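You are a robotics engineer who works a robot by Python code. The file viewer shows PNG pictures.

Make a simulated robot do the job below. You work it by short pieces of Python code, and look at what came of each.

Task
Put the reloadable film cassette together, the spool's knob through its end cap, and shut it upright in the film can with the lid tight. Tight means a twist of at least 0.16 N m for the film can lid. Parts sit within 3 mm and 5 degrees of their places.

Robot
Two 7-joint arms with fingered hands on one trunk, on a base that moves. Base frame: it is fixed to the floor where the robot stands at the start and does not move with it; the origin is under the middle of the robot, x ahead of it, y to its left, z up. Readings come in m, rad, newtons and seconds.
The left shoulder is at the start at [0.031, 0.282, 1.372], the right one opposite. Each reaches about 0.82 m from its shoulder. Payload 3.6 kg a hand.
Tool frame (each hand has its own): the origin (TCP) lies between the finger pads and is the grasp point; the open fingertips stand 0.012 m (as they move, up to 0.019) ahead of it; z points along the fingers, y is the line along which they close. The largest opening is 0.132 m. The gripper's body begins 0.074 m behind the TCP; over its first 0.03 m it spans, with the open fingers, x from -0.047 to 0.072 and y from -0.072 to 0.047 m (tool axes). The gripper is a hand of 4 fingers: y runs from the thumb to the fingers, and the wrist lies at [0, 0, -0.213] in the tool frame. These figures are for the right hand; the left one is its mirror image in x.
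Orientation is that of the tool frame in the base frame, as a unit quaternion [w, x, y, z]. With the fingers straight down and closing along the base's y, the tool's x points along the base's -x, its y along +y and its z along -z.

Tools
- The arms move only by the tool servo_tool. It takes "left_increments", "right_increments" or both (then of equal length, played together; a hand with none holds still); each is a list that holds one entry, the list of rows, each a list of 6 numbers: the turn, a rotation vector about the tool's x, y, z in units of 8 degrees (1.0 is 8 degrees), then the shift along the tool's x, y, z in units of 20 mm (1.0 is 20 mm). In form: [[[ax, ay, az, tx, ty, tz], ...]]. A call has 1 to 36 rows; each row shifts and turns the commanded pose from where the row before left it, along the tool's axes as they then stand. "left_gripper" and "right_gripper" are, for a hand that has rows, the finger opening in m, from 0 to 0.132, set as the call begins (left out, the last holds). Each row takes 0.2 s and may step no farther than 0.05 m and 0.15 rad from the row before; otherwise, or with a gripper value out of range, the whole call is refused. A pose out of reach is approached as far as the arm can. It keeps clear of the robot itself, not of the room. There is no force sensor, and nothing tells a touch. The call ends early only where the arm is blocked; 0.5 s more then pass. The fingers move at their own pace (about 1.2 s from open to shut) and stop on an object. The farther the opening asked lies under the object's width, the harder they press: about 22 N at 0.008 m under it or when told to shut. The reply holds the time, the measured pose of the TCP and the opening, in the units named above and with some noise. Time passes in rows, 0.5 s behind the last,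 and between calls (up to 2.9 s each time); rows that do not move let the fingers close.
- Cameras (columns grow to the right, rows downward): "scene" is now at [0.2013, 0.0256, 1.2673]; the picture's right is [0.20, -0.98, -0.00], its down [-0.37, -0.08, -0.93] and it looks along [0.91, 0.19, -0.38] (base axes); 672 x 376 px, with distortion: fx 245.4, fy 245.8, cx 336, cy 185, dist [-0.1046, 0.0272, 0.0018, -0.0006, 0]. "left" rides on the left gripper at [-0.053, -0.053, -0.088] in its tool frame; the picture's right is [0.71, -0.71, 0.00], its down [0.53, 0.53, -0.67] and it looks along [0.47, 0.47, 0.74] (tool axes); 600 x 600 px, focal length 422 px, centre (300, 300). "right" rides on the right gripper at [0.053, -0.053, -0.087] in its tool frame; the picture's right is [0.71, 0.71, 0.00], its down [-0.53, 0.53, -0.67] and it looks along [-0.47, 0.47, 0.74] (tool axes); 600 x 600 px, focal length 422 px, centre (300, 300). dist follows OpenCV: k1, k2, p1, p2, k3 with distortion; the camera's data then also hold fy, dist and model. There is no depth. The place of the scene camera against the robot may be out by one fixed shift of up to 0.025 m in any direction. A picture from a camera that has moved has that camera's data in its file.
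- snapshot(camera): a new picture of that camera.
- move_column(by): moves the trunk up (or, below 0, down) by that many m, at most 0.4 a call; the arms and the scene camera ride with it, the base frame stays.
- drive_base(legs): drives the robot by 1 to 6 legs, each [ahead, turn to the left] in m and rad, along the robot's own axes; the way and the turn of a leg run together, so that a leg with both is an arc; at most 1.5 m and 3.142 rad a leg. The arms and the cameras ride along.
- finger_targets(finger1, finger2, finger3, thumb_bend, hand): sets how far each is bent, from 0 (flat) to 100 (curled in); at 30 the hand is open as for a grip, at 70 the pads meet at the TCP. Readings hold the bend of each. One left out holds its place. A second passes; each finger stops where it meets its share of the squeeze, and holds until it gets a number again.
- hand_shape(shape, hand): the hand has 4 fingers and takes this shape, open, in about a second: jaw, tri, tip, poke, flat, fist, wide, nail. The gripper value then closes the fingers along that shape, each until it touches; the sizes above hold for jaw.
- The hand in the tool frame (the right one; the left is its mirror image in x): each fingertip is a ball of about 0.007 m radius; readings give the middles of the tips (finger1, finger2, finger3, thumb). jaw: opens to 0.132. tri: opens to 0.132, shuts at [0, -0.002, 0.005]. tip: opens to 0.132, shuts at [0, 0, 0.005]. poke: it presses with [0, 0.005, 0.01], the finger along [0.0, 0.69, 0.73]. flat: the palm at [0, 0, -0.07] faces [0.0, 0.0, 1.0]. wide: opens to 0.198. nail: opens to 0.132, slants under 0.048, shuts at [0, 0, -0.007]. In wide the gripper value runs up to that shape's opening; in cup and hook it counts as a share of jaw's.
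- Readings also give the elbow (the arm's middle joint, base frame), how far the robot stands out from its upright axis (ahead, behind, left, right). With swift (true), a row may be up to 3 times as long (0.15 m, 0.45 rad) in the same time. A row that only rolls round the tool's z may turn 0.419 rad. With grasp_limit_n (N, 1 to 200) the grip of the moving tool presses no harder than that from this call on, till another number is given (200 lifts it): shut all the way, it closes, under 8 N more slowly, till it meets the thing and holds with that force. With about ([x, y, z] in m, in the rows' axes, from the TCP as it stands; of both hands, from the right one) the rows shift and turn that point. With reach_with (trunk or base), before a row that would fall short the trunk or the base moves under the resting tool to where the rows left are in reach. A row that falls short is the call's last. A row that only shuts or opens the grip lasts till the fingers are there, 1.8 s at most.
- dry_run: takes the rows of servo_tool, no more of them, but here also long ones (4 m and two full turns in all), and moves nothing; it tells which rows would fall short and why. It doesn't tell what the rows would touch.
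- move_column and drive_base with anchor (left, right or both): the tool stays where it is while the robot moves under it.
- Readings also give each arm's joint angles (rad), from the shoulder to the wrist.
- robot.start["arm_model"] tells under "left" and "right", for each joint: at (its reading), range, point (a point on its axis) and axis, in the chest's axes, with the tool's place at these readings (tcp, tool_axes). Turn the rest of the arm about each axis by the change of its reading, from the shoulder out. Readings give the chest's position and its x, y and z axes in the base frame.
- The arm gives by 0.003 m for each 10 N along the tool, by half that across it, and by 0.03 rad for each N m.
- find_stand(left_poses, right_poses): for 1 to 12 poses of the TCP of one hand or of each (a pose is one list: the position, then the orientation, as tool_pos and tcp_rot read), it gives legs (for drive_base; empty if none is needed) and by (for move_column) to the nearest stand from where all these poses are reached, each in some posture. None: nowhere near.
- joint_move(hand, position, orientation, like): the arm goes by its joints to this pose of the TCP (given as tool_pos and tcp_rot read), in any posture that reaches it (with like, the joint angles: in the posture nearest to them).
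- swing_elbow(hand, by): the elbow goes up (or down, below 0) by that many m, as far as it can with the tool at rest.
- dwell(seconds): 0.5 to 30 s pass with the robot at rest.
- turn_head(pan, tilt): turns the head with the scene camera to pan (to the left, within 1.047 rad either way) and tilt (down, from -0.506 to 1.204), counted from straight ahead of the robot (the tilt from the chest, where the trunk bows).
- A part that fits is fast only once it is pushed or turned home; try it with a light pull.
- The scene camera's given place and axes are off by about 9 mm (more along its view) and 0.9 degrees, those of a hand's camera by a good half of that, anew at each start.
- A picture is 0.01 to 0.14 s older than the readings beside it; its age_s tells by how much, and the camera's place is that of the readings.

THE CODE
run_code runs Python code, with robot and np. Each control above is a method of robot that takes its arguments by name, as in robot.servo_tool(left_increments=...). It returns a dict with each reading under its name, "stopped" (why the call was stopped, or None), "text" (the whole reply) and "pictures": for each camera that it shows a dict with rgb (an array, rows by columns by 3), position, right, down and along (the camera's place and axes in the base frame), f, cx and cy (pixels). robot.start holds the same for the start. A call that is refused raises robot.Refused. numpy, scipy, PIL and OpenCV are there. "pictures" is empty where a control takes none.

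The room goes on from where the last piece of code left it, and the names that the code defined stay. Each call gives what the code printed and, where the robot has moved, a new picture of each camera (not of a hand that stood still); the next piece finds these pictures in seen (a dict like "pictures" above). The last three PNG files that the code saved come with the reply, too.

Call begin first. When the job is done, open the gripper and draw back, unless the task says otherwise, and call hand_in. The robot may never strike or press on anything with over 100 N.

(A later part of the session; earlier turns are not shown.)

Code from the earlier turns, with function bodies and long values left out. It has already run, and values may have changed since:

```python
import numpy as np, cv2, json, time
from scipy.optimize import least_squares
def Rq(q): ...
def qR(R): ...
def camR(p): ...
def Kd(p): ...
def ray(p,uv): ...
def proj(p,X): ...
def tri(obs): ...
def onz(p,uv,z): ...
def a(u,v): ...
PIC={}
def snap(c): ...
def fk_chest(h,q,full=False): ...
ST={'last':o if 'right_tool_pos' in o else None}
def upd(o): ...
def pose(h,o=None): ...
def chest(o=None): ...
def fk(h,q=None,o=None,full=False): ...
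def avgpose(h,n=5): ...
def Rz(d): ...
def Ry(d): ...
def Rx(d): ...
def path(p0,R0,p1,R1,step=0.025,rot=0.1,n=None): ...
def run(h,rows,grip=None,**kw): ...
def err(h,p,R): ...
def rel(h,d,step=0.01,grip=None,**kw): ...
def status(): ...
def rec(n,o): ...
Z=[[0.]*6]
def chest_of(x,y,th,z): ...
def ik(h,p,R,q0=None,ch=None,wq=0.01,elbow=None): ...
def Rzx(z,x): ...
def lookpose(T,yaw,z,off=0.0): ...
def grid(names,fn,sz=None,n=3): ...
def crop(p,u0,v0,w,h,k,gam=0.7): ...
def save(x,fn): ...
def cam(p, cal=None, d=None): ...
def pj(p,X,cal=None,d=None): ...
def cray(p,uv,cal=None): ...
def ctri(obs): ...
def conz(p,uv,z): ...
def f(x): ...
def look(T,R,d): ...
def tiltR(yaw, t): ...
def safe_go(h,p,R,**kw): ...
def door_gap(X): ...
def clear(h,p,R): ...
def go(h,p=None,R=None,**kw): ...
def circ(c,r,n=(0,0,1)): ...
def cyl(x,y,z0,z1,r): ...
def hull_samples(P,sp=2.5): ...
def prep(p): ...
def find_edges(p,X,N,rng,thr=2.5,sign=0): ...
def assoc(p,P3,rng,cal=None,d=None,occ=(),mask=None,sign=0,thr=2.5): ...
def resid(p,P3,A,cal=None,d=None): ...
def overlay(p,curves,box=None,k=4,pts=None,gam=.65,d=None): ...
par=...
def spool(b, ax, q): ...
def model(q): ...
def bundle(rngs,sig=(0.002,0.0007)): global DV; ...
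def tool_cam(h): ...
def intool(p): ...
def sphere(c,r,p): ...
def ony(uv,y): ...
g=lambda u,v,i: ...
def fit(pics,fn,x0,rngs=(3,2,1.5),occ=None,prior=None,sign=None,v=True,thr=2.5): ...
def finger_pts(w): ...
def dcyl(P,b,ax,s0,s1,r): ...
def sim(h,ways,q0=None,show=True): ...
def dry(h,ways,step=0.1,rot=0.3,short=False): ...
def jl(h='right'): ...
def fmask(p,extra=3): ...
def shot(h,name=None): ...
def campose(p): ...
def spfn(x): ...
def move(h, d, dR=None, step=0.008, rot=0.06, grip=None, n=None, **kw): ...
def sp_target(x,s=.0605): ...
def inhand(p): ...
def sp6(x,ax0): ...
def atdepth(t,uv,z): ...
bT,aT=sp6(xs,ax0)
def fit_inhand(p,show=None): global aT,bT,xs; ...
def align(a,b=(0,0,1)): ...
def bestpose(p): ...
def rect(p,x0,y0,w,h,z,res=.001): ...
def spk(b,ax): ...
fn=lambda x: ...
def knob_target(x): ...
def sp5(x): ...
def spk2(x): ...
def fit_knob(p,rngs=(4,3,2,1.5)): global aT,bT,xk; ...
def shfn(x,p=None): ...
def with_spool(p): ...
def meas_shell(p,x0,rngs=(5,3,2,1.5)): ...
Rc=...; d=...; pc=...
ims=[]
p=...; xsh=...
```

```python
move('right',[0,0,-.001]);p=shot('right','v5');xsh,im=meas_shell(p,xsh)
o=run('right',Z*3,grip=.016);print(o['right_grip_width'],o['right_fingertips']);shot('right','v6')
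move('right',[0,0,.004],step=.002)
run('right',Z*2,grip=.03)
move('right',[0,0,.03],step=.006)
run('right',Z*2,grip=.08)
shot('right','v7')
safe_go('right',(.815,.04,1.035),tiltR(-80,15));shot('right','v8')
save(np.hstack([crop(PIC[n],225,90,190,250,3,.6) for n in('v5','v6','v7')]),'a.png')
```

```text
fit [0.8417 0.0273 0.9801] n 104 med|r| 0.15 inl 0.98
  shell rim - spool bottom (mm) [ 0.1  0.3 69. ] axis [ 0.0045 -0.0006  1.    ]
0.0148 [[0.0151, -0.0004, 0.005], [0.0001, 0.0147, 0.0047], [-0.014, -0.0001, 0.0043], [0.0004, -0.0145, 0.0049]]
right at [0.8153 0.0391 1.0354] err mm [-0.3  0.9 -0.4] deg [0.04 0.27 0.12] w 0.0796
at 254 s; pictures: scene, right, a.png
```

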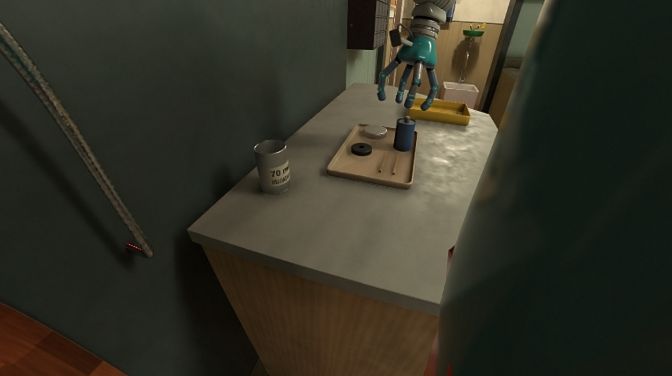

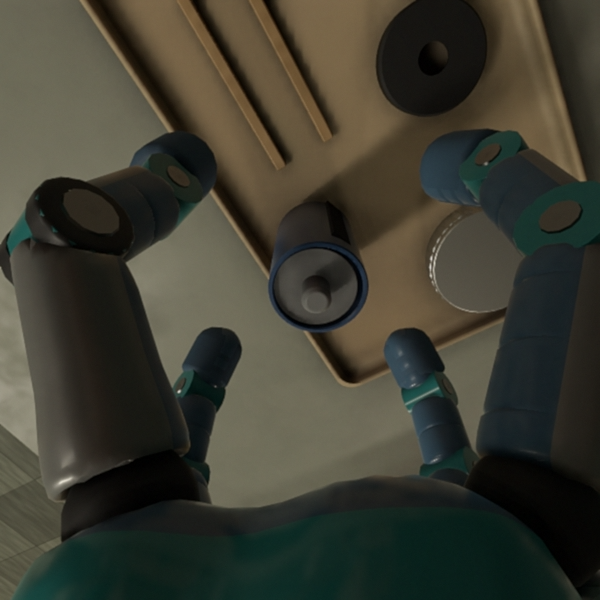

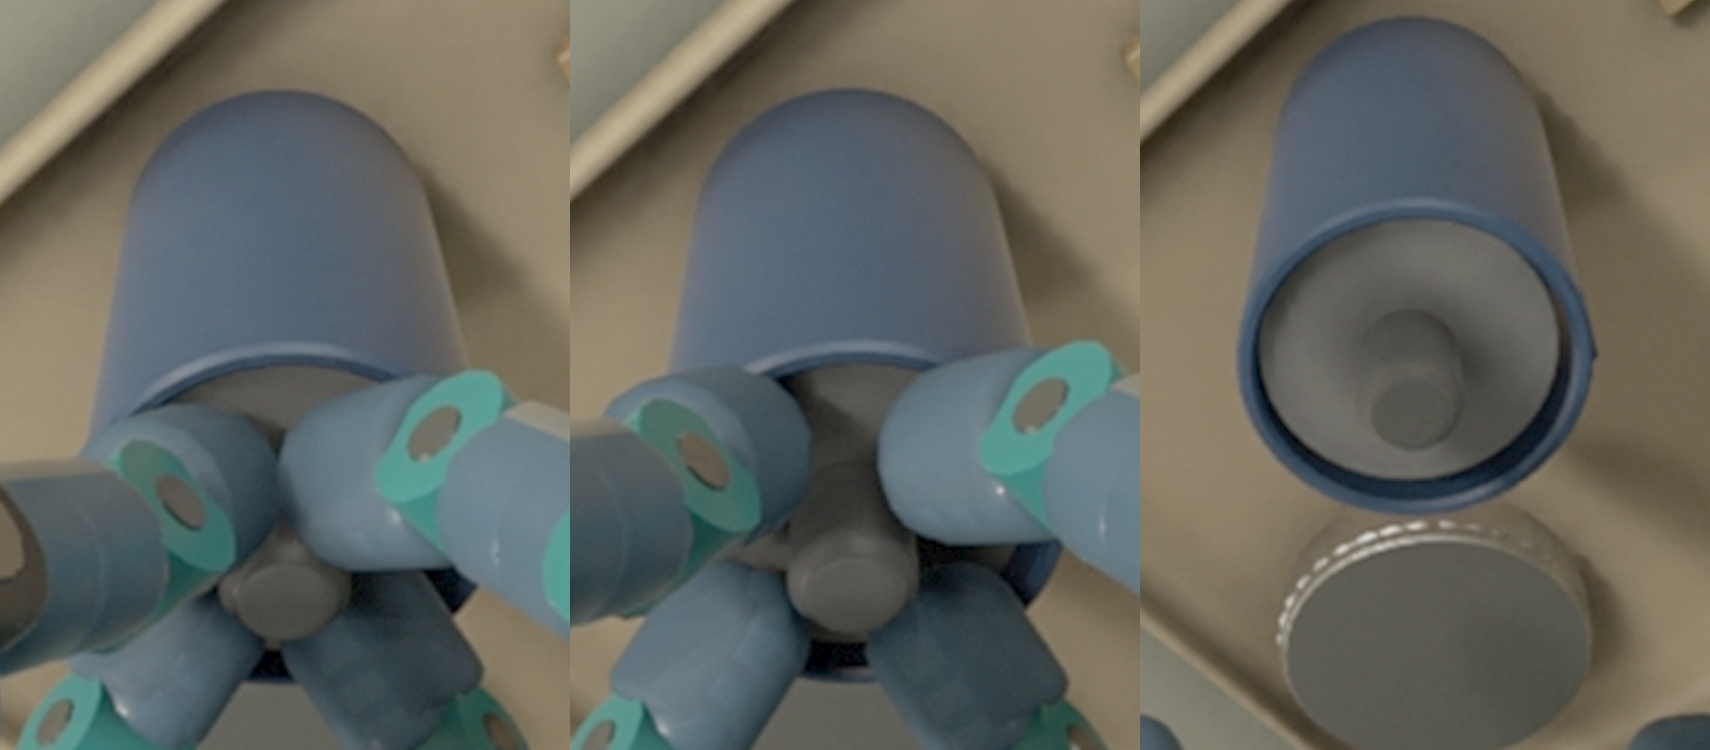

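```python
safe_go('right',(.85,.01,1.035),tiltR(60,15));shot('right','v9')
def relfit(pics,x0s,extra,e0,occ,rngs=(4,3,2,1.5),eprior=None,thr=1.5):
    # each picture has its own shell place; the extra parameters are common
    n=len(pics);x=np.r_[np.ravel(x0s),e0];xi=x.copy()
    mod=lambda x,i:extra(x[3*i:3*i+3],x[3*n:])
    for rng in rngs:
        AS=[]
        for i,p in enumerate(pics):
            m=mod(x,i)
            for k in m:
                if k[0]=='_':continue
                A=assoc(p,m[k],rng,occ=[m[o] for o in occ.get(k,[])],thr=thr)
                if len(A[0])>3: AS.append((i,k,A))
        def f(x):
            ms=[mod(x,i) for i in range(n)];r_=np.concatenate([resid(pics[i],ms[i][k],A) for i,k,A in AS]);s2=(rng/4)**2
            return np.r_[np.sign(r_)*np.sqrt(s2*np.log1p(r_**2/s2)),(x-xi)/np.r_[[.002]*3*n,eprior]*.5]
        x=least_squares(f,x,x_scale=1e-3,max_nfev=15).x
    print(x[:3*n].reshape(-1,3),x[3*n:]*1000)
    return x,[overlay(p,[v for k,v in mod(x,i).items() if k[0]!='_'],None,600)[:598,:598] for i,p in enumerate(pics)]
def ex(s,e):
    d=shfn(s);c=s+[e[0],e[1],e[2]];d['face']=circ(c,e[4]);d['end']=circ(c+[0,0,e[3]],.0047);d['knob']=np.vstack([circ(c,.0065),circ(c+[0,0,e[3]-.003],.0065),d['end']]);return d
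pics=[PIC[n] for n in('v7','v8','v9')]
xx,ims=relfit(pics,[[.842,.0273,.979]]*3,ex,[0,0,-.003,.0136,.0183],{'face':['knob']},eprior=[.002]*5)
save(np.hstack(ims),'a.png')
```

```text
right at [0.8497 0.0079 1.0358] err mm [ 0.3  2.1 -0.8] deg [-0.08 -0.32  0.13] w 0.0796
[[0.8427 0.0277 0.9765]
 [0.8425 0.0265 0.9767]
 [0.8412 0.0266 0.9775]] [-0.1661 -1.0871 -2.2631 14.0717 18.5564]
at 259 s; pictures: scene, right, a.png
```

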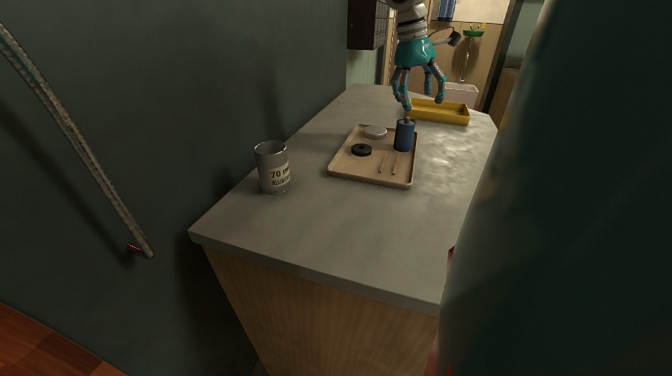

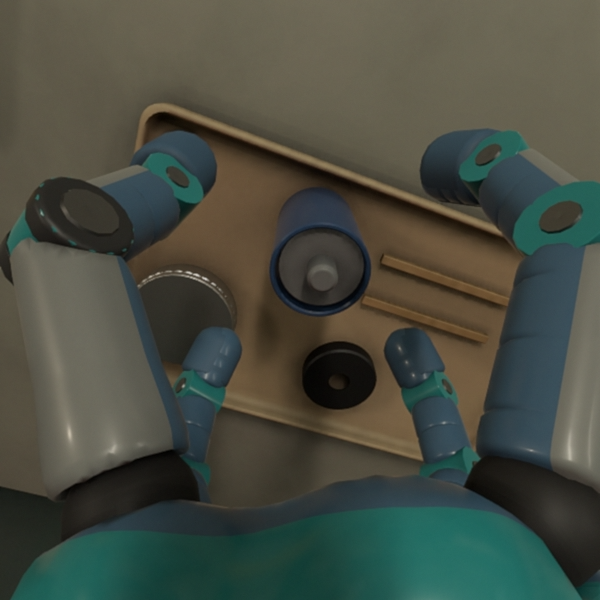

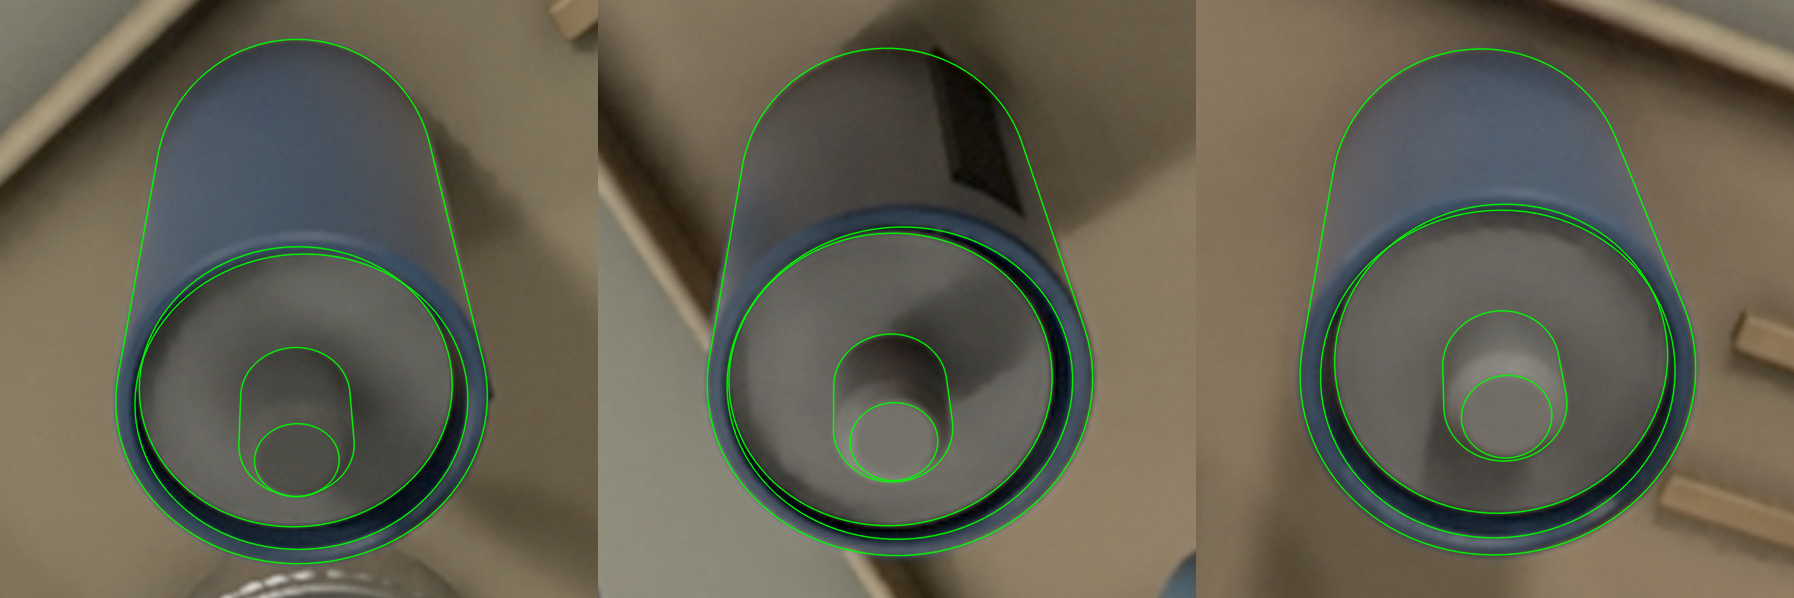

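```python
KOFF=xx[-5:-3].copy()
RC=tiltR(-50,0);CAP=np.array([par['capx'],par['capy'],par['capz']])
safe_go('right',(.81,.08,1.05),tiltR(0,0))
safe_go('right',(*CAP[:2],1.03),RC,grip=.066)
safe_go('right',(*CAP[:2],.95),RC,step=.012);jl()
CH=.0102
def capfn(x): 
    x=np.array(x[:3]);return dict(o=np.vstack([circ(x-[0,0,CH],par['capr']),circ(x-[0,0,.0008],par['capr']),circ(x,par['capr']-.0008)]),h=circ(x,par['holer']))
p=shot('right','w1');xc_=fit([p],capfn,CAP,rngs=(5,3,2,1.5),prior=[.002,.002,.002]);print(campose(p)[0],p['tcp'],campose(p)[1][:,2])
save(overlay(p,list(capfn(xc_).values()),(200,110,230,230),4,gam=.55),'a.png')
```

```text
right at [0.8097 0.0832 1.0499] err mm [ 0.3 -3.2  0.1] deg [ 0.23  0.34 -0.23] w 0.0796
right at [0.7967 0.1217 1.0296] err mm [0.4 2.7 0.4] deg [-0.15 -0.06 -0.05] w 0.0653
right at [0.7972 0.1244 0.9507] err mm [-0.1  0.  -0.7] deg [-0.2  -0.16 -0.1 ] w 0.0653
   q [ 0.998  1.525 -1.58   1.496  1.756 -0.942  0.606] el [0.7093, -0.0952, 1.332] chest z 1.3047 t 267.0
fit [0.7985 0.1248 0.9192] n 215 med|r| 0.14 inl 0.90
[0.7992 0.1251 0.9521] [0.7978 0.125  0.9497] [-0.001  0.003 -1.   ]
at 267 s; pictures: scene, right, a.png
```

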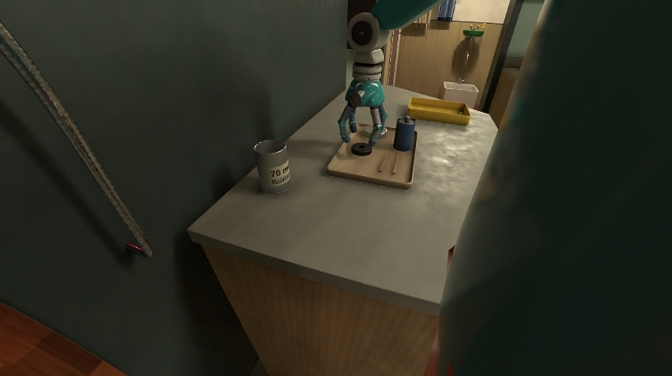

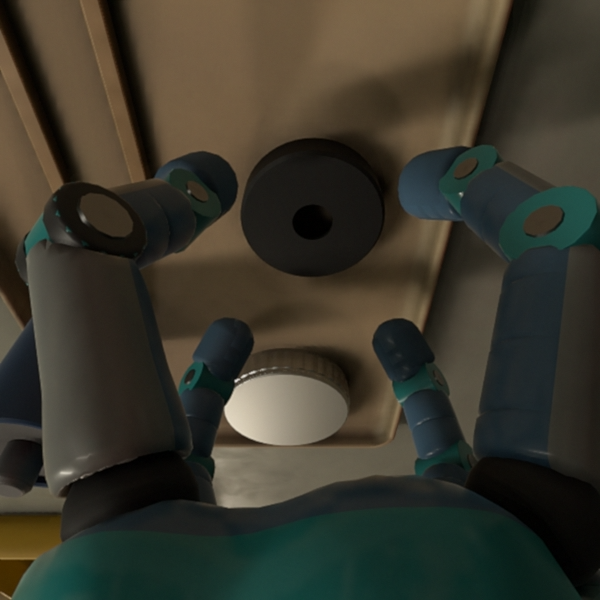

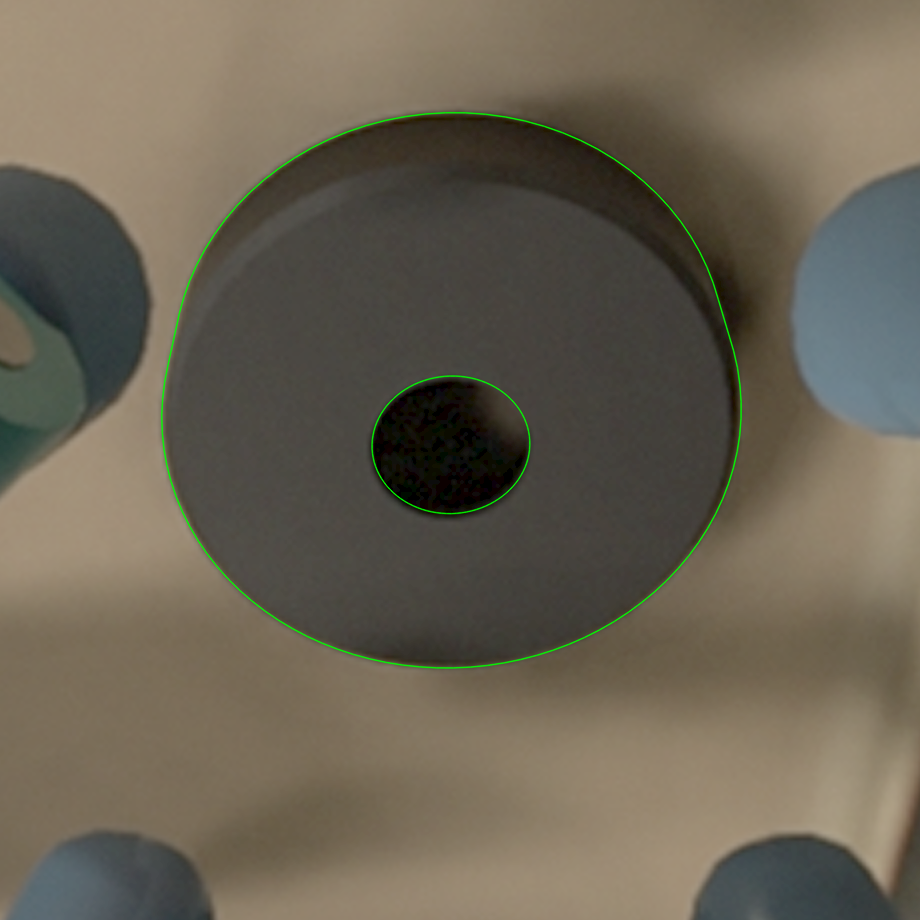

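```python
def cap_d(p,x): return np.array(x)+[0,0,.0025]-campose(p)[0]
move('right',cap_d(p,xc_)+[0,0,.003],step=.005,grip=.062)
p=shot('right','w2');xc_=fit([p],capfn,xc_,rngs=(5,3,2,1.5),prior=[.002,.002,.002]);d=cap_d(p,xc_);print(d*1000,p['tips'].tolist())
move('right',d,step=.0015)
p=shot('right','w3');xc_=fit([p],capfn,xc_,rngs=(5,3,2,1.5),prior=[.002,.002,.002]);d=cap_d(p,xc_);print(d*1000,p['tips'].tolist())
save(overlay(p,list(capfn(xc_).values()),(180,140,270,250),3.6,gam=.55),'a.png')
```

```text
fit [0.7986 0.1251 0.9176] n 241 med|r| 0.25 inl 0.84
[-0.2122  0.8663 -3.6742] [[0.0384, -0.0002, 0.0052], [-0.0001, 0.0384, 0.0044], [-0.0377, -0.0001, 0.0051], [0.0002, -0.0381, 0.0047]]
fit [0.7982 0.1235 0.9176] n 227 med|r| 0.27 inl 0.81
[ 0.954  -1.2037  0.3742] [[0.0384, -0.0002, 0.0052], [-0.0001, 0.0384, 0.0044], [-0.0377, -0.0001, 0.0051], [0.0002, -0.0381, 0.0047]]
at 271 s; pictures: scene, right, a.png
```

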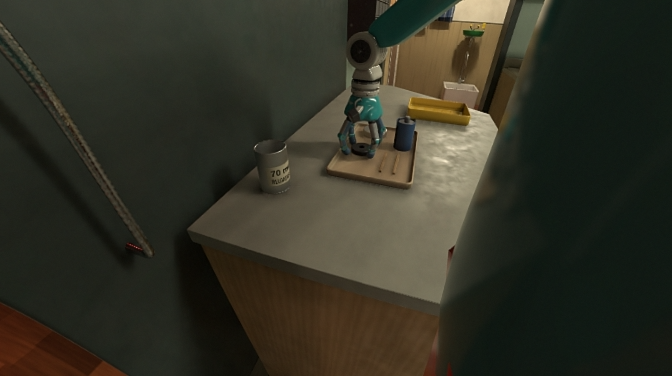

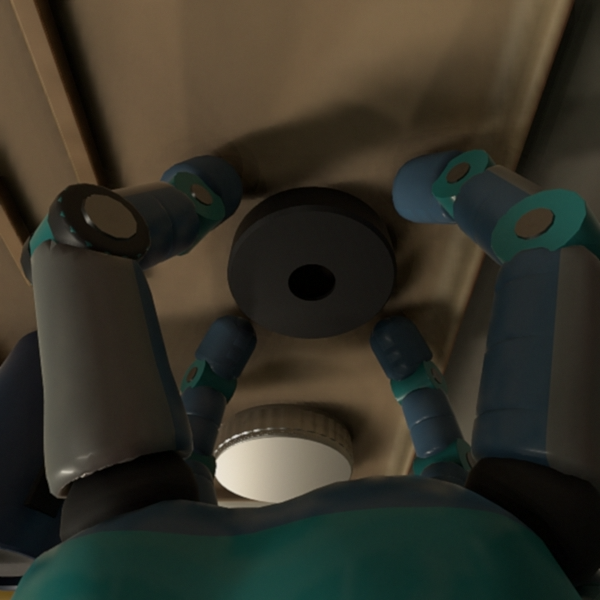

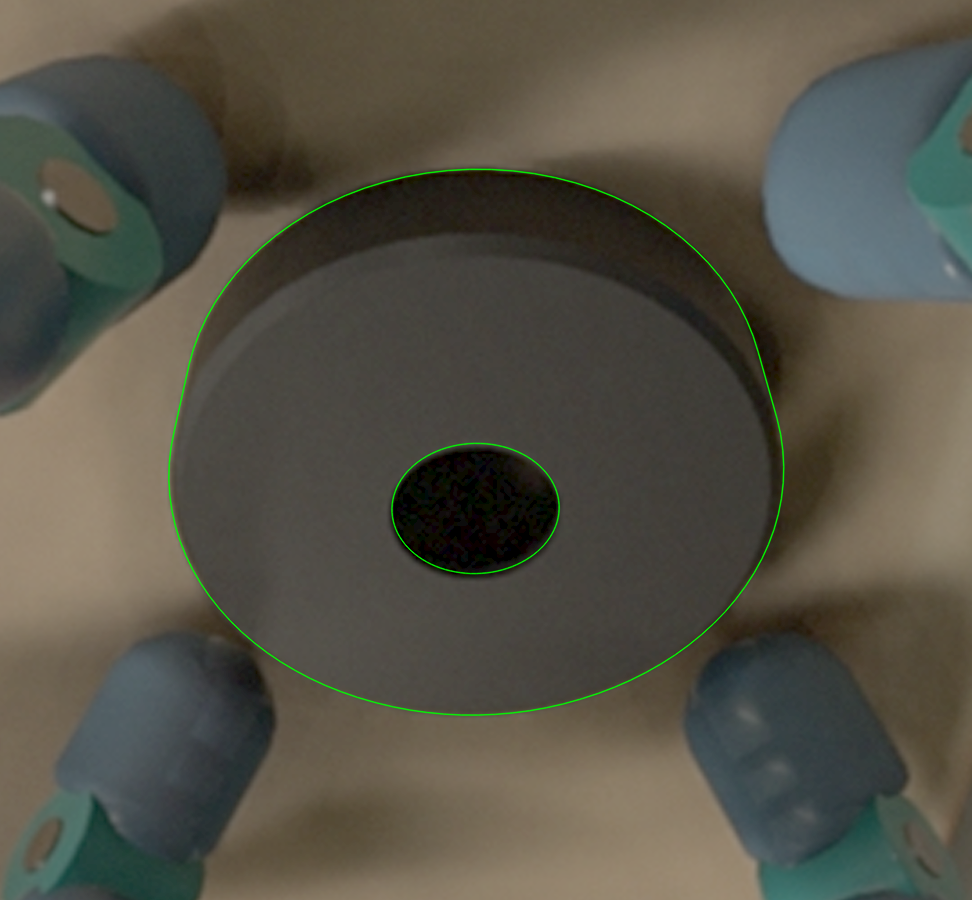

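```python
move('right',[d[0]*.7,d[1]*.8,0])
o=run('right',Z*4,grip=0.0,grasp_limit_n=14);print(o['right_grip_width'],o['right_fingertips'])
shot('right','w4')
o=move('right',[0,0,.015],step=.004);print(o['right_grip_width'],o['right_fingertips'])
p=shot('right','w5')
def cap5(x):
    ax=np.array([x[3],x[4],-1.]);ax/=np.linalg.norm(ax);c=np.array(x[:3])
    return dict(o=np.vstack([circ(c-ax*CH,par['capr'],ax),circ(c-ax*.0012,par['capr'],ax),circ(c,par['capr']-.0012,ax)]),h=circ(c,par['holer'],ax),t=circ(c,par['capr']-.0012,ax))
xcap=fit([inhand(p)],cap5,[0,0,.0025,0,0],rngs=(5,3,2,1.5),prior=[.002,.002,.002,.03,.03],thr=1.2);print(np.rad2deg(xcap[3:]))
save(np.hstack([crop(PIC['w4'],180,140,270,250,3.3,.55),overlay(inhand(p),list(cap5(xcap).values()),(180,140,270,250),3.3,gam=.55)]),'a.png')
```

```text
0.0456 [[0.0279, -0.0001, 0.005], [0.001, 0.029, 0.0058], [-0.0296, -0.0008, 0.005], [-0.0008, -0.0289, 0.0053]]
0.0456 [[0.0279, -0.0001, 0.005], [0.001, 0.029, 0.0058], [-0.0296, -0.0008, 0.005], [-0.0008, -0.0289, 0.0053]]
fit [ 0.0009 -0.0013 -0.002   0.0035 -0.0032] n 189 med|r| 0.16 inl 0.89
[ 0.1994 -0.1825]
at 275 s; pictures: scene, right, a.png
```

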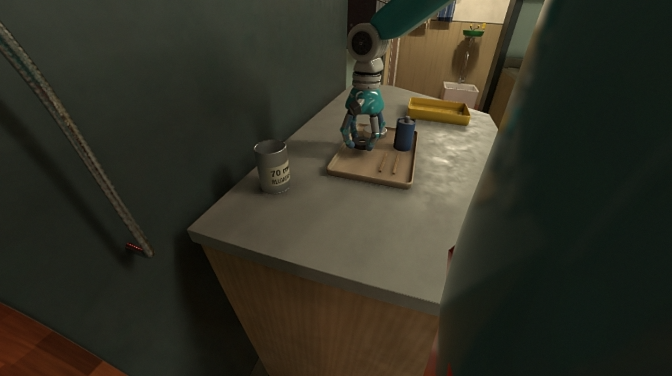

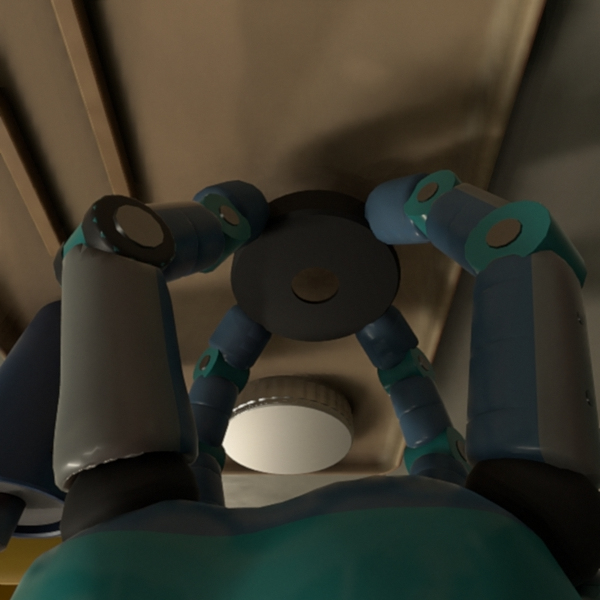

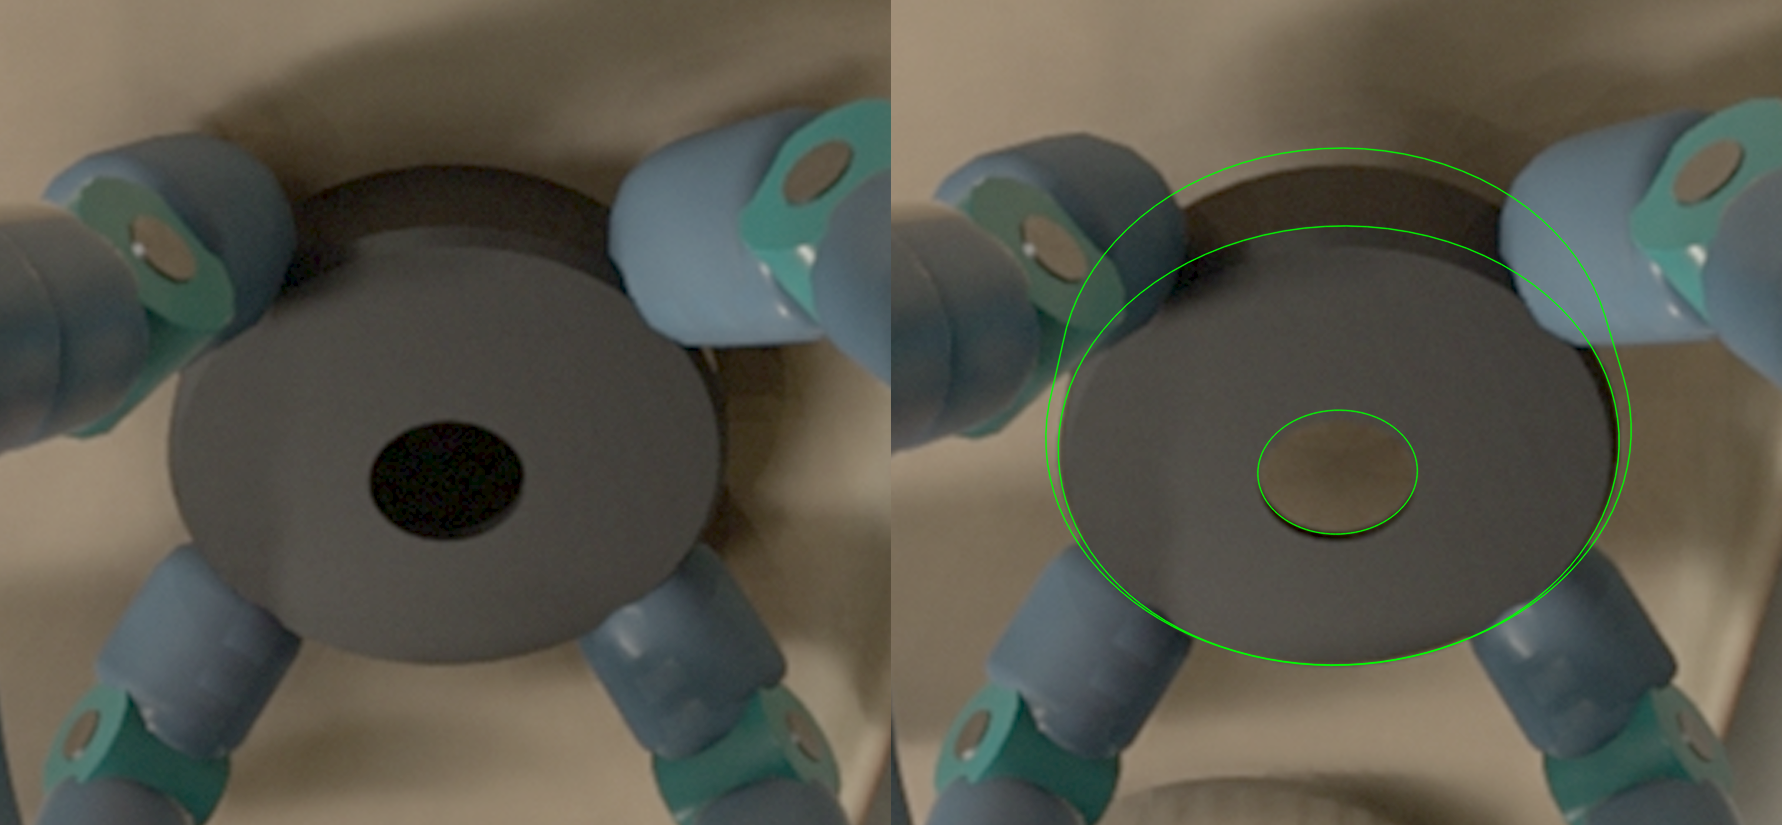

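```python
m=np.zeros((600,600),np.uint8)
for poly in([(272,175),(362,175),(362,205),(272,205)],[(220,255),(410,255),(410,300),(385,303),(350,330),(350,350),(275,350),(275,330),(238,302),(220,302)]): cv2.fillPoly(m,[np.array(poly)],1)
CM=m
def cap5(x):
    ax=np.array([x[3],x[4],-1.]);ax/=np.linalg.norm(ax);c=np.array(x[:3])
    return dict(o=np.vstack([circ(c-ax*CH,par['capr'],ax),circ(c-ax*.001,par['capr'],ax),circ(c,par['capr']-.001,ax)]),h=circ(c,par['holer'],ax))
t=inhand(PIC['w4']);t['mask']=CM
xcap=fit([t],cap5,[-.0005,0,.0025,0,0],rngs=(4,3,2,1.5),prior=[.002,.002,.002,.02,.02],thr=2);print(np.rad2deg(xcap[3:]))
im0=overlay(inhand(p),list(cap5(xcap).values()),(200,160,230,200),3.5,gam=.55)
cT=xcap[:3].copy()
SHR=np.array([.842,.027,.9775])
move('right',[0,0,.09],step=.012)
pc,Rc=bestpose(shot('right'))
RC2=tiltR(-20,0);dR=RC2@Rc.T
move('right',SHR+[0,0,.035]-RC2@cT-pc,dR,step=.01);jl()
p=shot('right','x1')
def with_cap(p):
    pc,Rc=campose(p);return {'_cap':cap5(xcap)['o']@Rc.T+pc}
def meas_shell2(p,x0,rngs=(5,3,2,1.5),zp=.0015):
    s=with_cap(p);oc=list(s)
    x=fit([p],lambda x:{**shfn(x),**s},x0,rngs=rngs,occ={'o':oc,'i':oc},prior=[.003,.003,zp],thr=2)
    pc,Rc=campose(p);print('  shell rim - cap top (mm)',((x-(pc+Rc@cT))*1000).round(1),'tool z',Rc[:,2])
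    return x,overlay(p,list(shfn(x).values())+[s['_cap']],(200,80,230,280),3.5,gam=.55)
xsh,im=meas_shell2(p,SHR);save(im0,'a.png');save(im,'b.png')
```

```text
fit [-0.0012  0.0011  0.0015  0.0202 -0.0127] n 141 med|r| 0.13 inl 0.80
[ 1.1552 -0.7282]
   q [ 0.911  1.817 -1.504  1.564  1.888 -0.993 -0.18 ] el [0.6907, -0.1731, 1.3793] chest z 1.3047 t 280.7
fit [0.8424 0.0265 0.977 ] n 93 med|r| 0.21 inl 0.83
  shell rim - cap top (mm) [ -1.1  -0.  -36.9] tool z [ 0.0038 -0.0038 -1.    ]
at 281 s; pictures: scene, right, a.png, b.png
```

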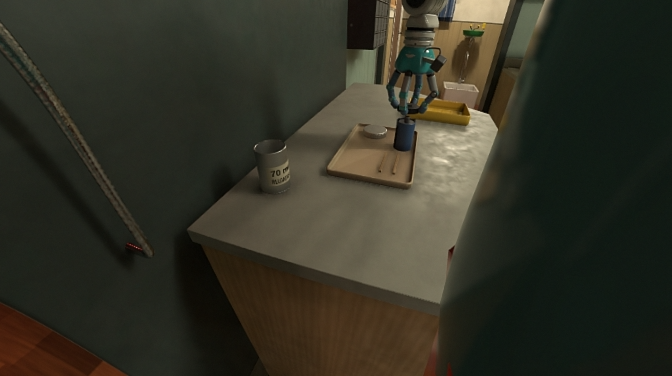

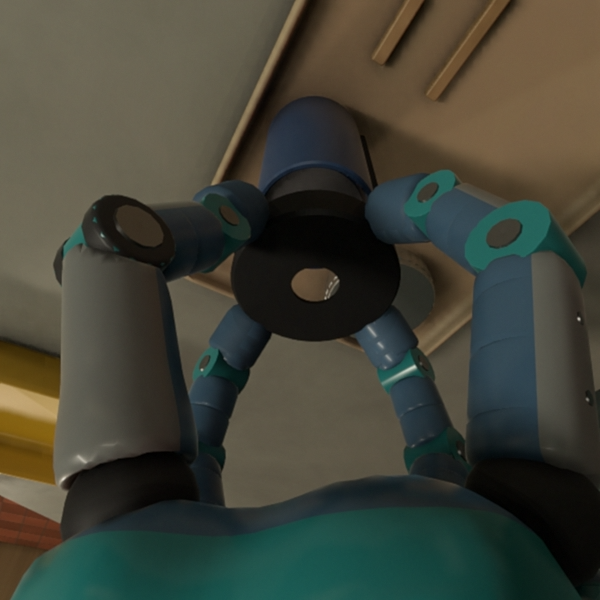

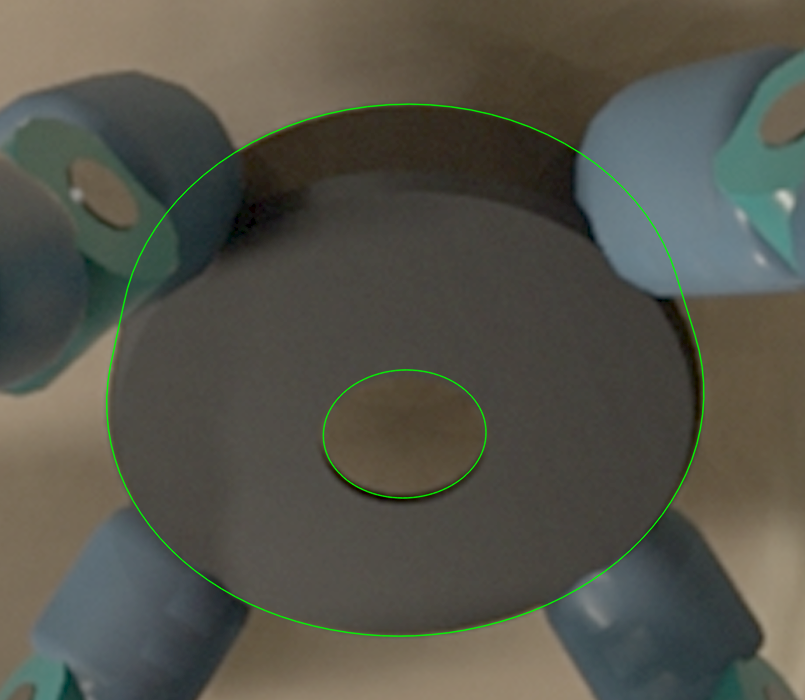

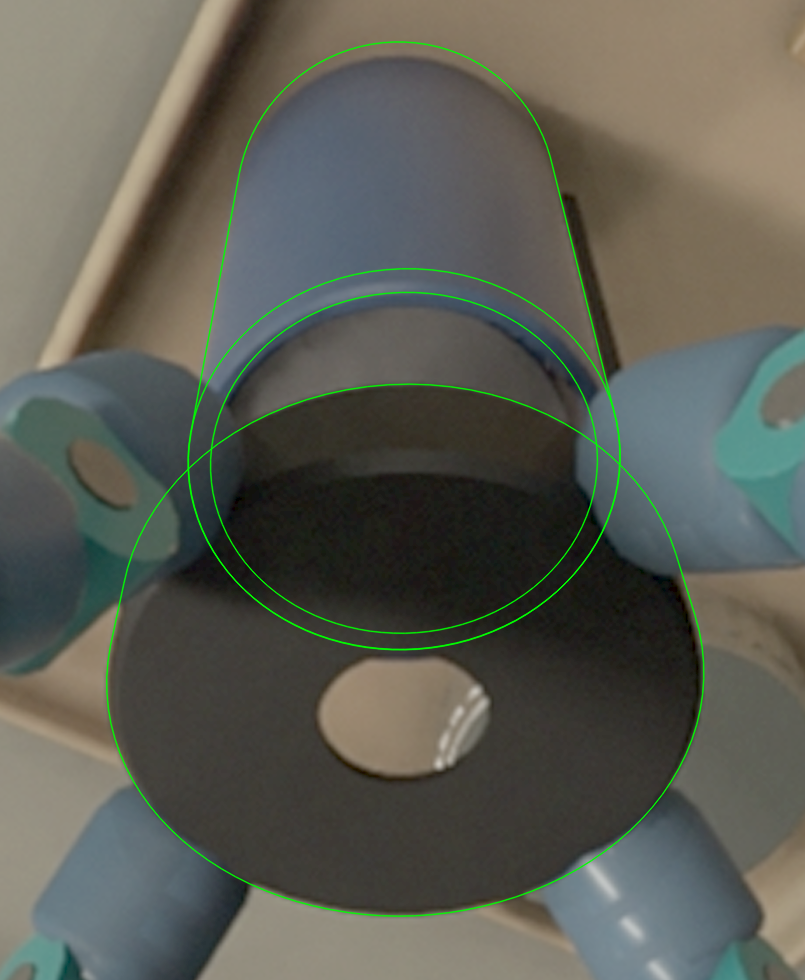

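```python
par['holer']=.0071
xcap=fit([t],cap5,[-.0008,0.0005,.002,0,0],rngs=(3,2,1.5),prior=[.002,.002,.002,.002,.002],thr=2);cT=xcap[:3].copy()
def score(p,m,occ,thr=2):
    s=0
    for k in m:
        if k[0]=='_':continue
        A=assoc(p,m[k],1.5,occ=[m[o] for o in occ.get(k,[])],thr=thr)
        if len(A[0]): s+=np.sum(abs(resid(p,m[k],A))<.6)
    return s
def meas_shell2(p,x0,zp=.0015,show=True):
    s=with_cap(p);oc=list(s);occ={'o':oc,'i':oc};fn=lambda x:{**shfn(x),**s};best=[]
    al=p['along']*[1,1,0];al/=np.linalg.norm(al)
    for a_ in(-.002,0,.002):
        x=fit([p],fn,np.array(x0)+al*a_,rngs=(3,2,1.5),occ=occ,prior=[.003,.003,zp],thr=2,v=False);best.append((score(p,fn(x),occ),x))
    sc,x=max(best,key=lambda b:b[0])
    pc,Rc=campose(p);print('  score',[b[0] for b in best],'shell',x,'rim - cap top (mm)',((x-(pc+Rc@cT))*1000).round(1),'tool z',Rc[:,2])
    return x,overlay(p,list(shfn(x).values())+[s['_cap']],(200,80,230,280),2.8,gam=.55)
xsh,im1=meas_shell2(PIC['x1'],SHR)
move('right',[0,0,0],Rz(90),rot=.1);p=shot('right','x2');xsh,im2=meas_shell2(p,SHR)
move('right',[0,0,0],Rz(-180+.01),rot=.1);p=shot('right','x3');xsh,im3=meas_shell2(p,SHR);jl()
save(np.hstack([im1,im2,im3]),'a.png')
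```

```text
fit [-0.0009  0.0009  0.0009  0.0018 -0.0017] n 123 med|r| 0.27 inl 0.84
  score [np.int64(75), np.int64(73), np.int64(95)] shell [0.8427 0.0267 0.9813] rim - cap top (mm) [ -0.4   0.3 -33.3] tool z [ 0.0038 -0.0038 -1.    ]
  score [np.int64(55), np.int64(34), np.int64(31)] shell [0.8423 0.0242 0.9815] rim - cap top (mm) [  2.3  -1.3 -31.8] tool z [-0.0018 -0.0014 -1.    ]
  score [np.int64(49), np.int64(64), np.int64(97)] shell [0.8419 0.0258 0.9802] rim - cap top (mm) [  0.9   1.  -33.3] tool z [ 0.0119  0.0025 -0.9999]
   q [ 0.951  1.82  -1.555  1.574  1.887 -0.969  1.4  ] el [0.6918, -0.1753, 1.3841] chest z 1.3068 t 292.7
at 293 s; pictures: scene, right, a.png
```

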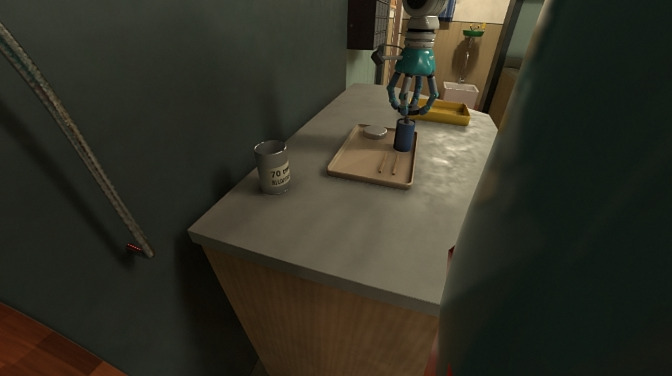

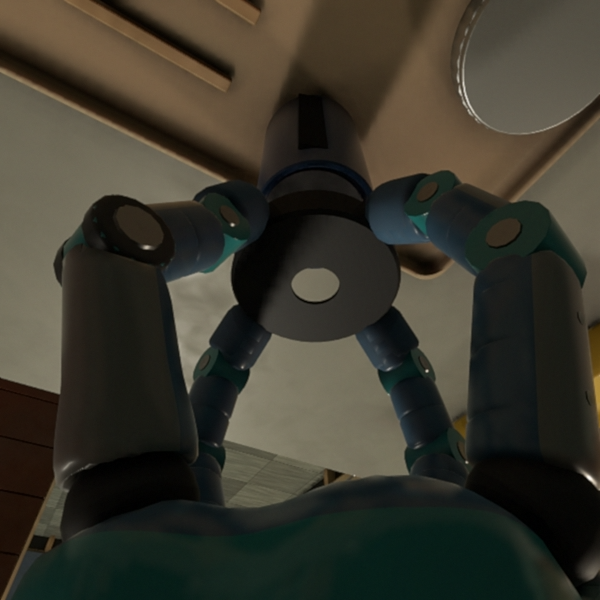

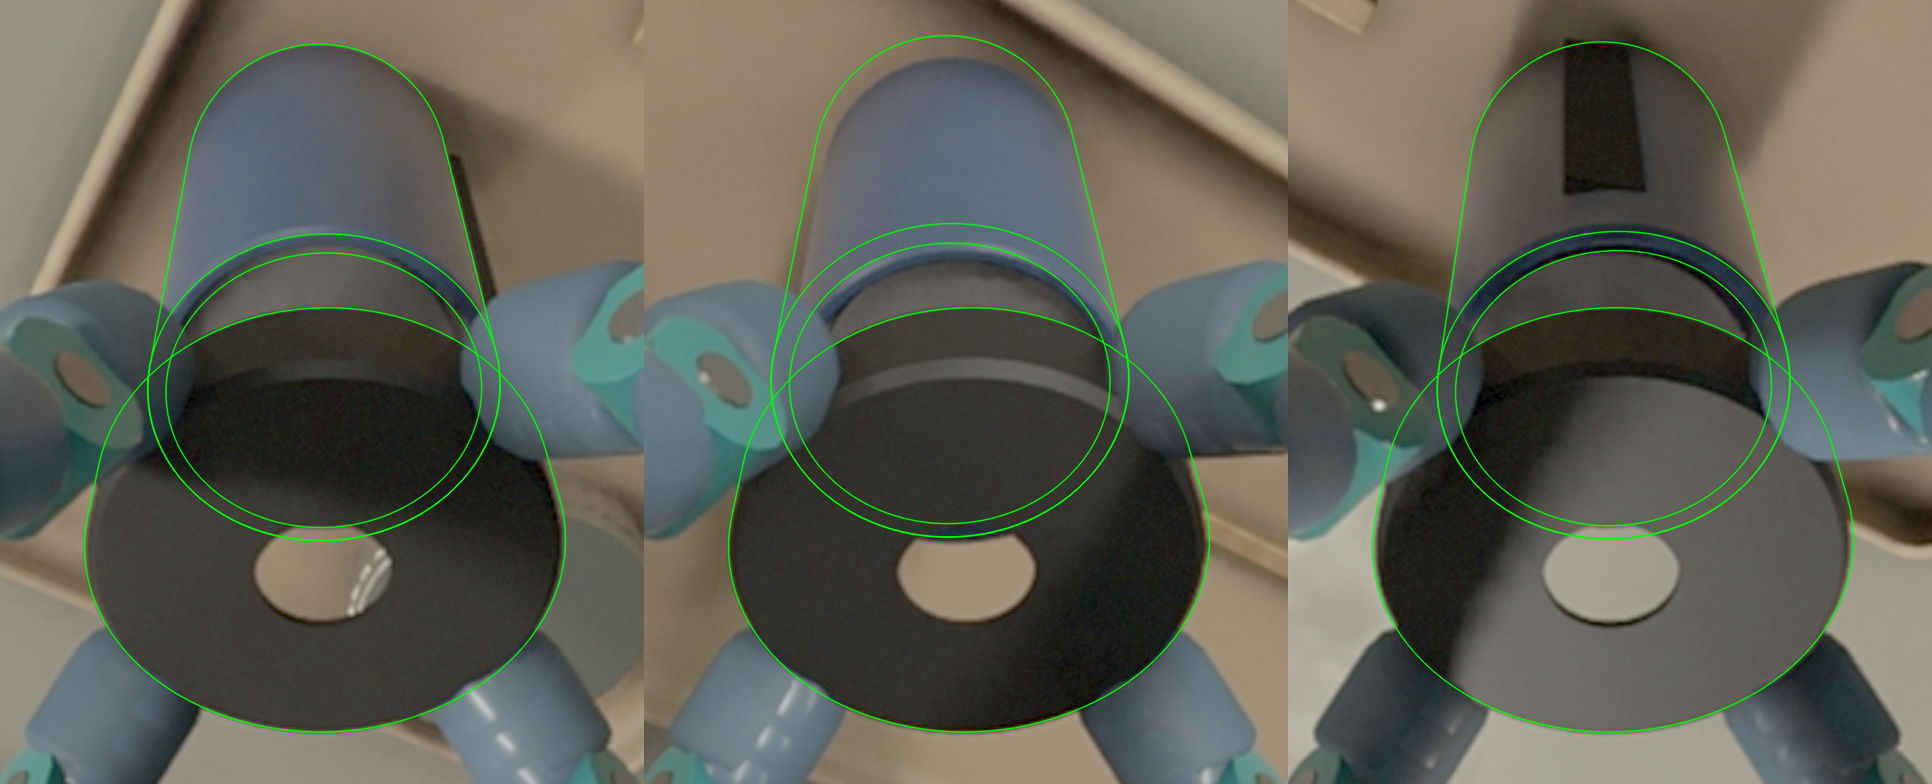

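```python
def shfn(x):
    x=np.array(x[:3]);r=par['shr']
    return dict(o=np.vstack([circ(x-[0,0,.0701],r-.0006),circ(x-[0,0,.0693],r),circ(x-[0,0,.001],r),circ(x,r-.0008)]))
def meas_shell2(p,x0,zp=.003,span=(-.006,-.004,-.002,0,.002,.004,.006),mask=None):
    s=with_cap(p);oc=list(s);occ={'o':oc,'i':oc};fn=lambda x:{**shfn(x),**s};best=[]
    al=p['along']*[1,1,0];al/=np.linalg.norm(al)
    for a_ in span:
        x=fit([p],fn,np.array(x0)+al*a_,rngs=(4,2,1.5),occ=occ,prior=[.004,.004,zp],thr=3,v=False);best.append((int(score(p,fn(x),occ,3)),x))
    sc,x=max(best,key=lambda b:b[0])
    pc,Rc=campose(p);print('  score',[b[0] for b in best],'shell',x,'rim - cap top (mm)',((x-(pc+Rc@cT))*1000).round(1),'in tool',((x-pc)@Rc*1000).round(1))
    return x,overlay(p,list(shfn(x).values())+[s['_cap'],circ(x,par['shri'])],(200,80,230,280),2.8,gam=.55)
ims=[]
for n in('x1','x2','x3'):
    x,im=meas_shell2(PIC[n],[.842,.027,.979]);ims.append(im);print(campose(PIC[n])[0],PIC[n]['tcp'],campose(PIC[n])[1][:,2],PIC[n]['R'][:,2],fk('right',PIC[n]['q'])[0],fk('right',PIC[n]['q'])[1][:,2])
save(np.hstack(ims),'a.png')
```

```text
score [45, 47, 89, 90, 90, 89, 32] shell [0.8424 0.0265 0.9821] rim - cap top (mm) [ -0.7   0.1 -32.5] in tool [-0.1  0.7 33.4]
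[0.842  0.0259 1.0154] [0.84   0.0267 1.0152] [ 0.0038 -0.0038 -1.    ] [ 0.0036 -0.0027 -1.    ] [0.8402 0.0252 1.0197] [ 0.0054 -0.0024 -1.    ]
  score [37, 36, 51, 55, 87, 38, 28] shell [0.84   0.0268 0.9802] rim - cap top (mm) [  0.    1.4 -33.1] in tool [-2.3  1.3 34. ]
[0.8404 0.0243 1.0142] [0.8412 0.026  1.0146] [-0.0018 -0.0014 -1.    ] [-0.0016 -0.0011 -1.    ] [0.8399 0.024  1.0185] [ 0.0002 -0.0011 -1.    ]
  score [20, 26, 26, 66, 66, 66, 67] shell [0.8421 0.0253 0.9772] rim - cap top (mm) [  1.1   0.5 -36.2] in tool [-0.3  1.3 37.1]
[0.8405 0.026  1.0143] [0.8382 0.0259 1.0151] [ 0.0119  0.0025 -0.9999] [ 0.0105  0.0025 -0.9999] [0.8389 0.0251 1.0171] [ 0.011   0.0034 -0.9999]
at 293 s; pictures: a.png
```

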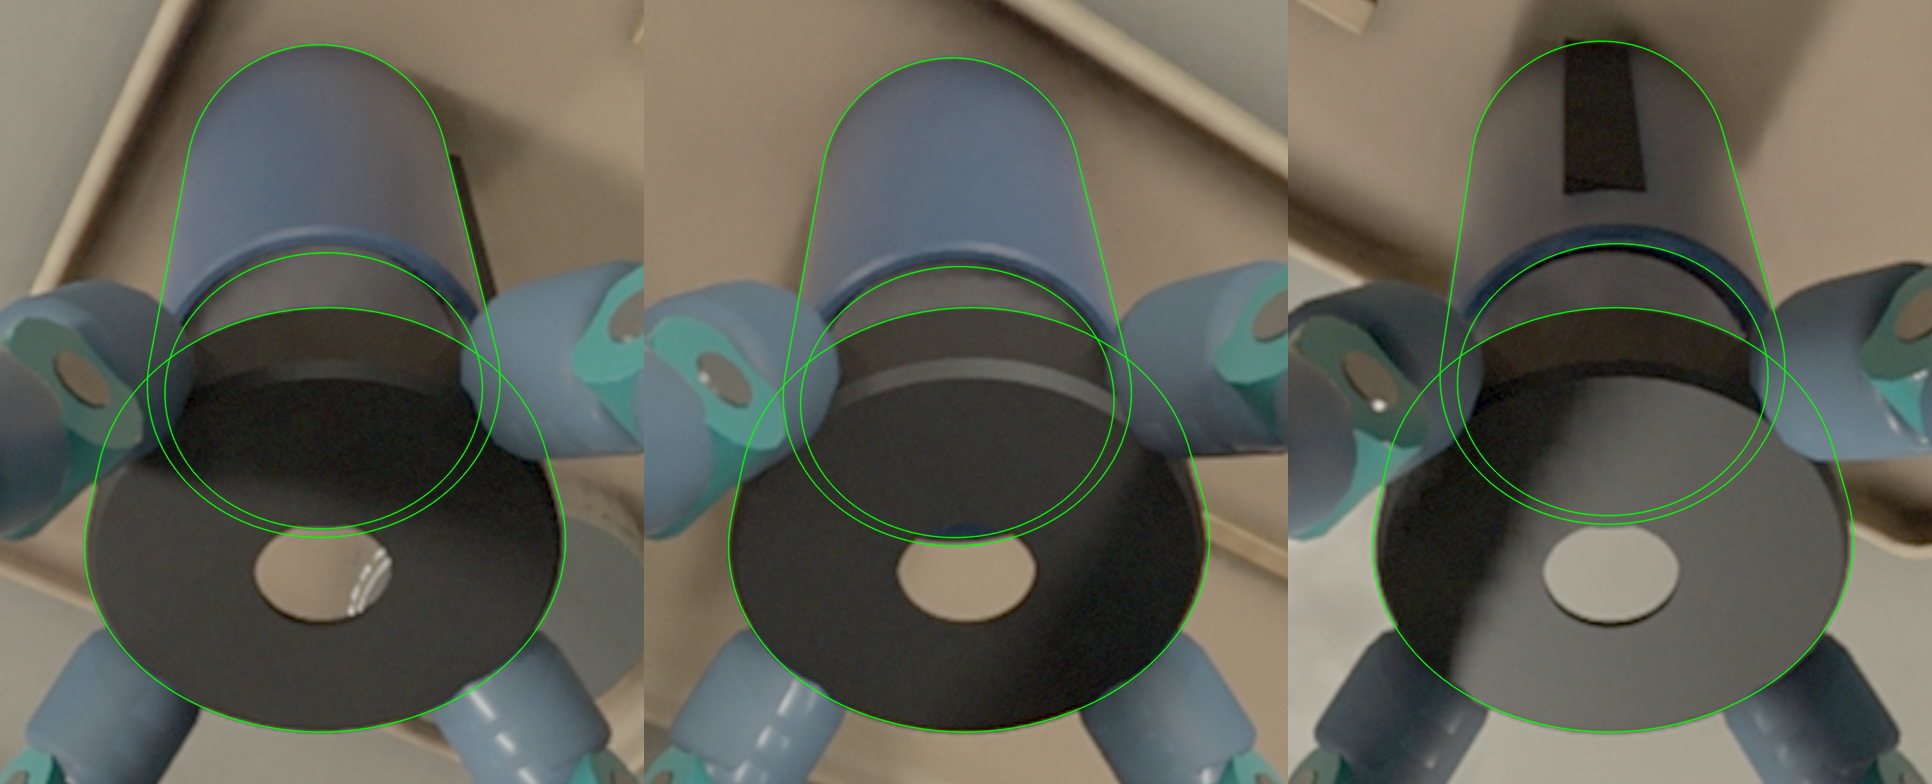

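```python
pc,Rc=bestpose(PIC['x3'])
move('right',[0,0,0],RC2@Rc.T,rot=.1)
p=shot('right');pc,Rc=bestpose(p);print(Rc[:,2]);x,im=meas_shell2(p,[.842,.027,.980],zp=.001)
pc,_=campose(p);d=x-(pc+Rc@cT)
move('right',[d[0]+KOFF[0]/2,d[1]+KOFF[1]/2,d[2]+.0165],RC2@Rc.T,step=.004)
p=shot('right','x4');x,im=meas_shell2(p,x,zp=.001);print(bestpose(p)[1][:,2])
save(np.hstack([im,crop(p,260,230,110*644/784*1.2,110*1.2,784/132,.5)[:784]]),'a.png')
```

```text
[-0.0072  0.0037 -1.    ]
  score [43, 43, 85, 85, 85, 85, 36] shell [0.8421 0.0268 0.9818] rim - cap top (mm) [ -0.2   0.6 -31.9] in tool [-0.8  1.3 32.8]
Traceback (most recent call last):
  File "code61", line 7, in <module>
    p=shot('right','x4');x,im=meas_shell2(p,x,zp=.001);print(bestpose(p)[1][:,2])
                              ~~~~~~~~~~~^^^^^^^^^^^^^
  File "code60", line 9, in meas_shell2
    x=fit([p],fn,np.array(x0)+al*a_,rngs=(4,2,1.5),occ=occ,prior=[.004,.004,zp],thr=3,v=False);best.append((int(score(p,fn(x),occ,3)),x))
  File "code26", line 22, in fit
    s_=least_squares(f,x,x_scale=1e-3,max_nfev=15);x=s_.x
  File "code26", line 19, in f
    m=fn(x);r_=np.concatenate([resid(p,m[k],A) for p,k,A in AS]);s2=(rng/4)**2
               ~~~~~~~~~~~~~~^^^^^^^^^^^^^^^^^^^^^^^^^^^^^^^^^^^
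ValueError: need at least one array to concatenate
at 299 s; pictures: scene, right
```

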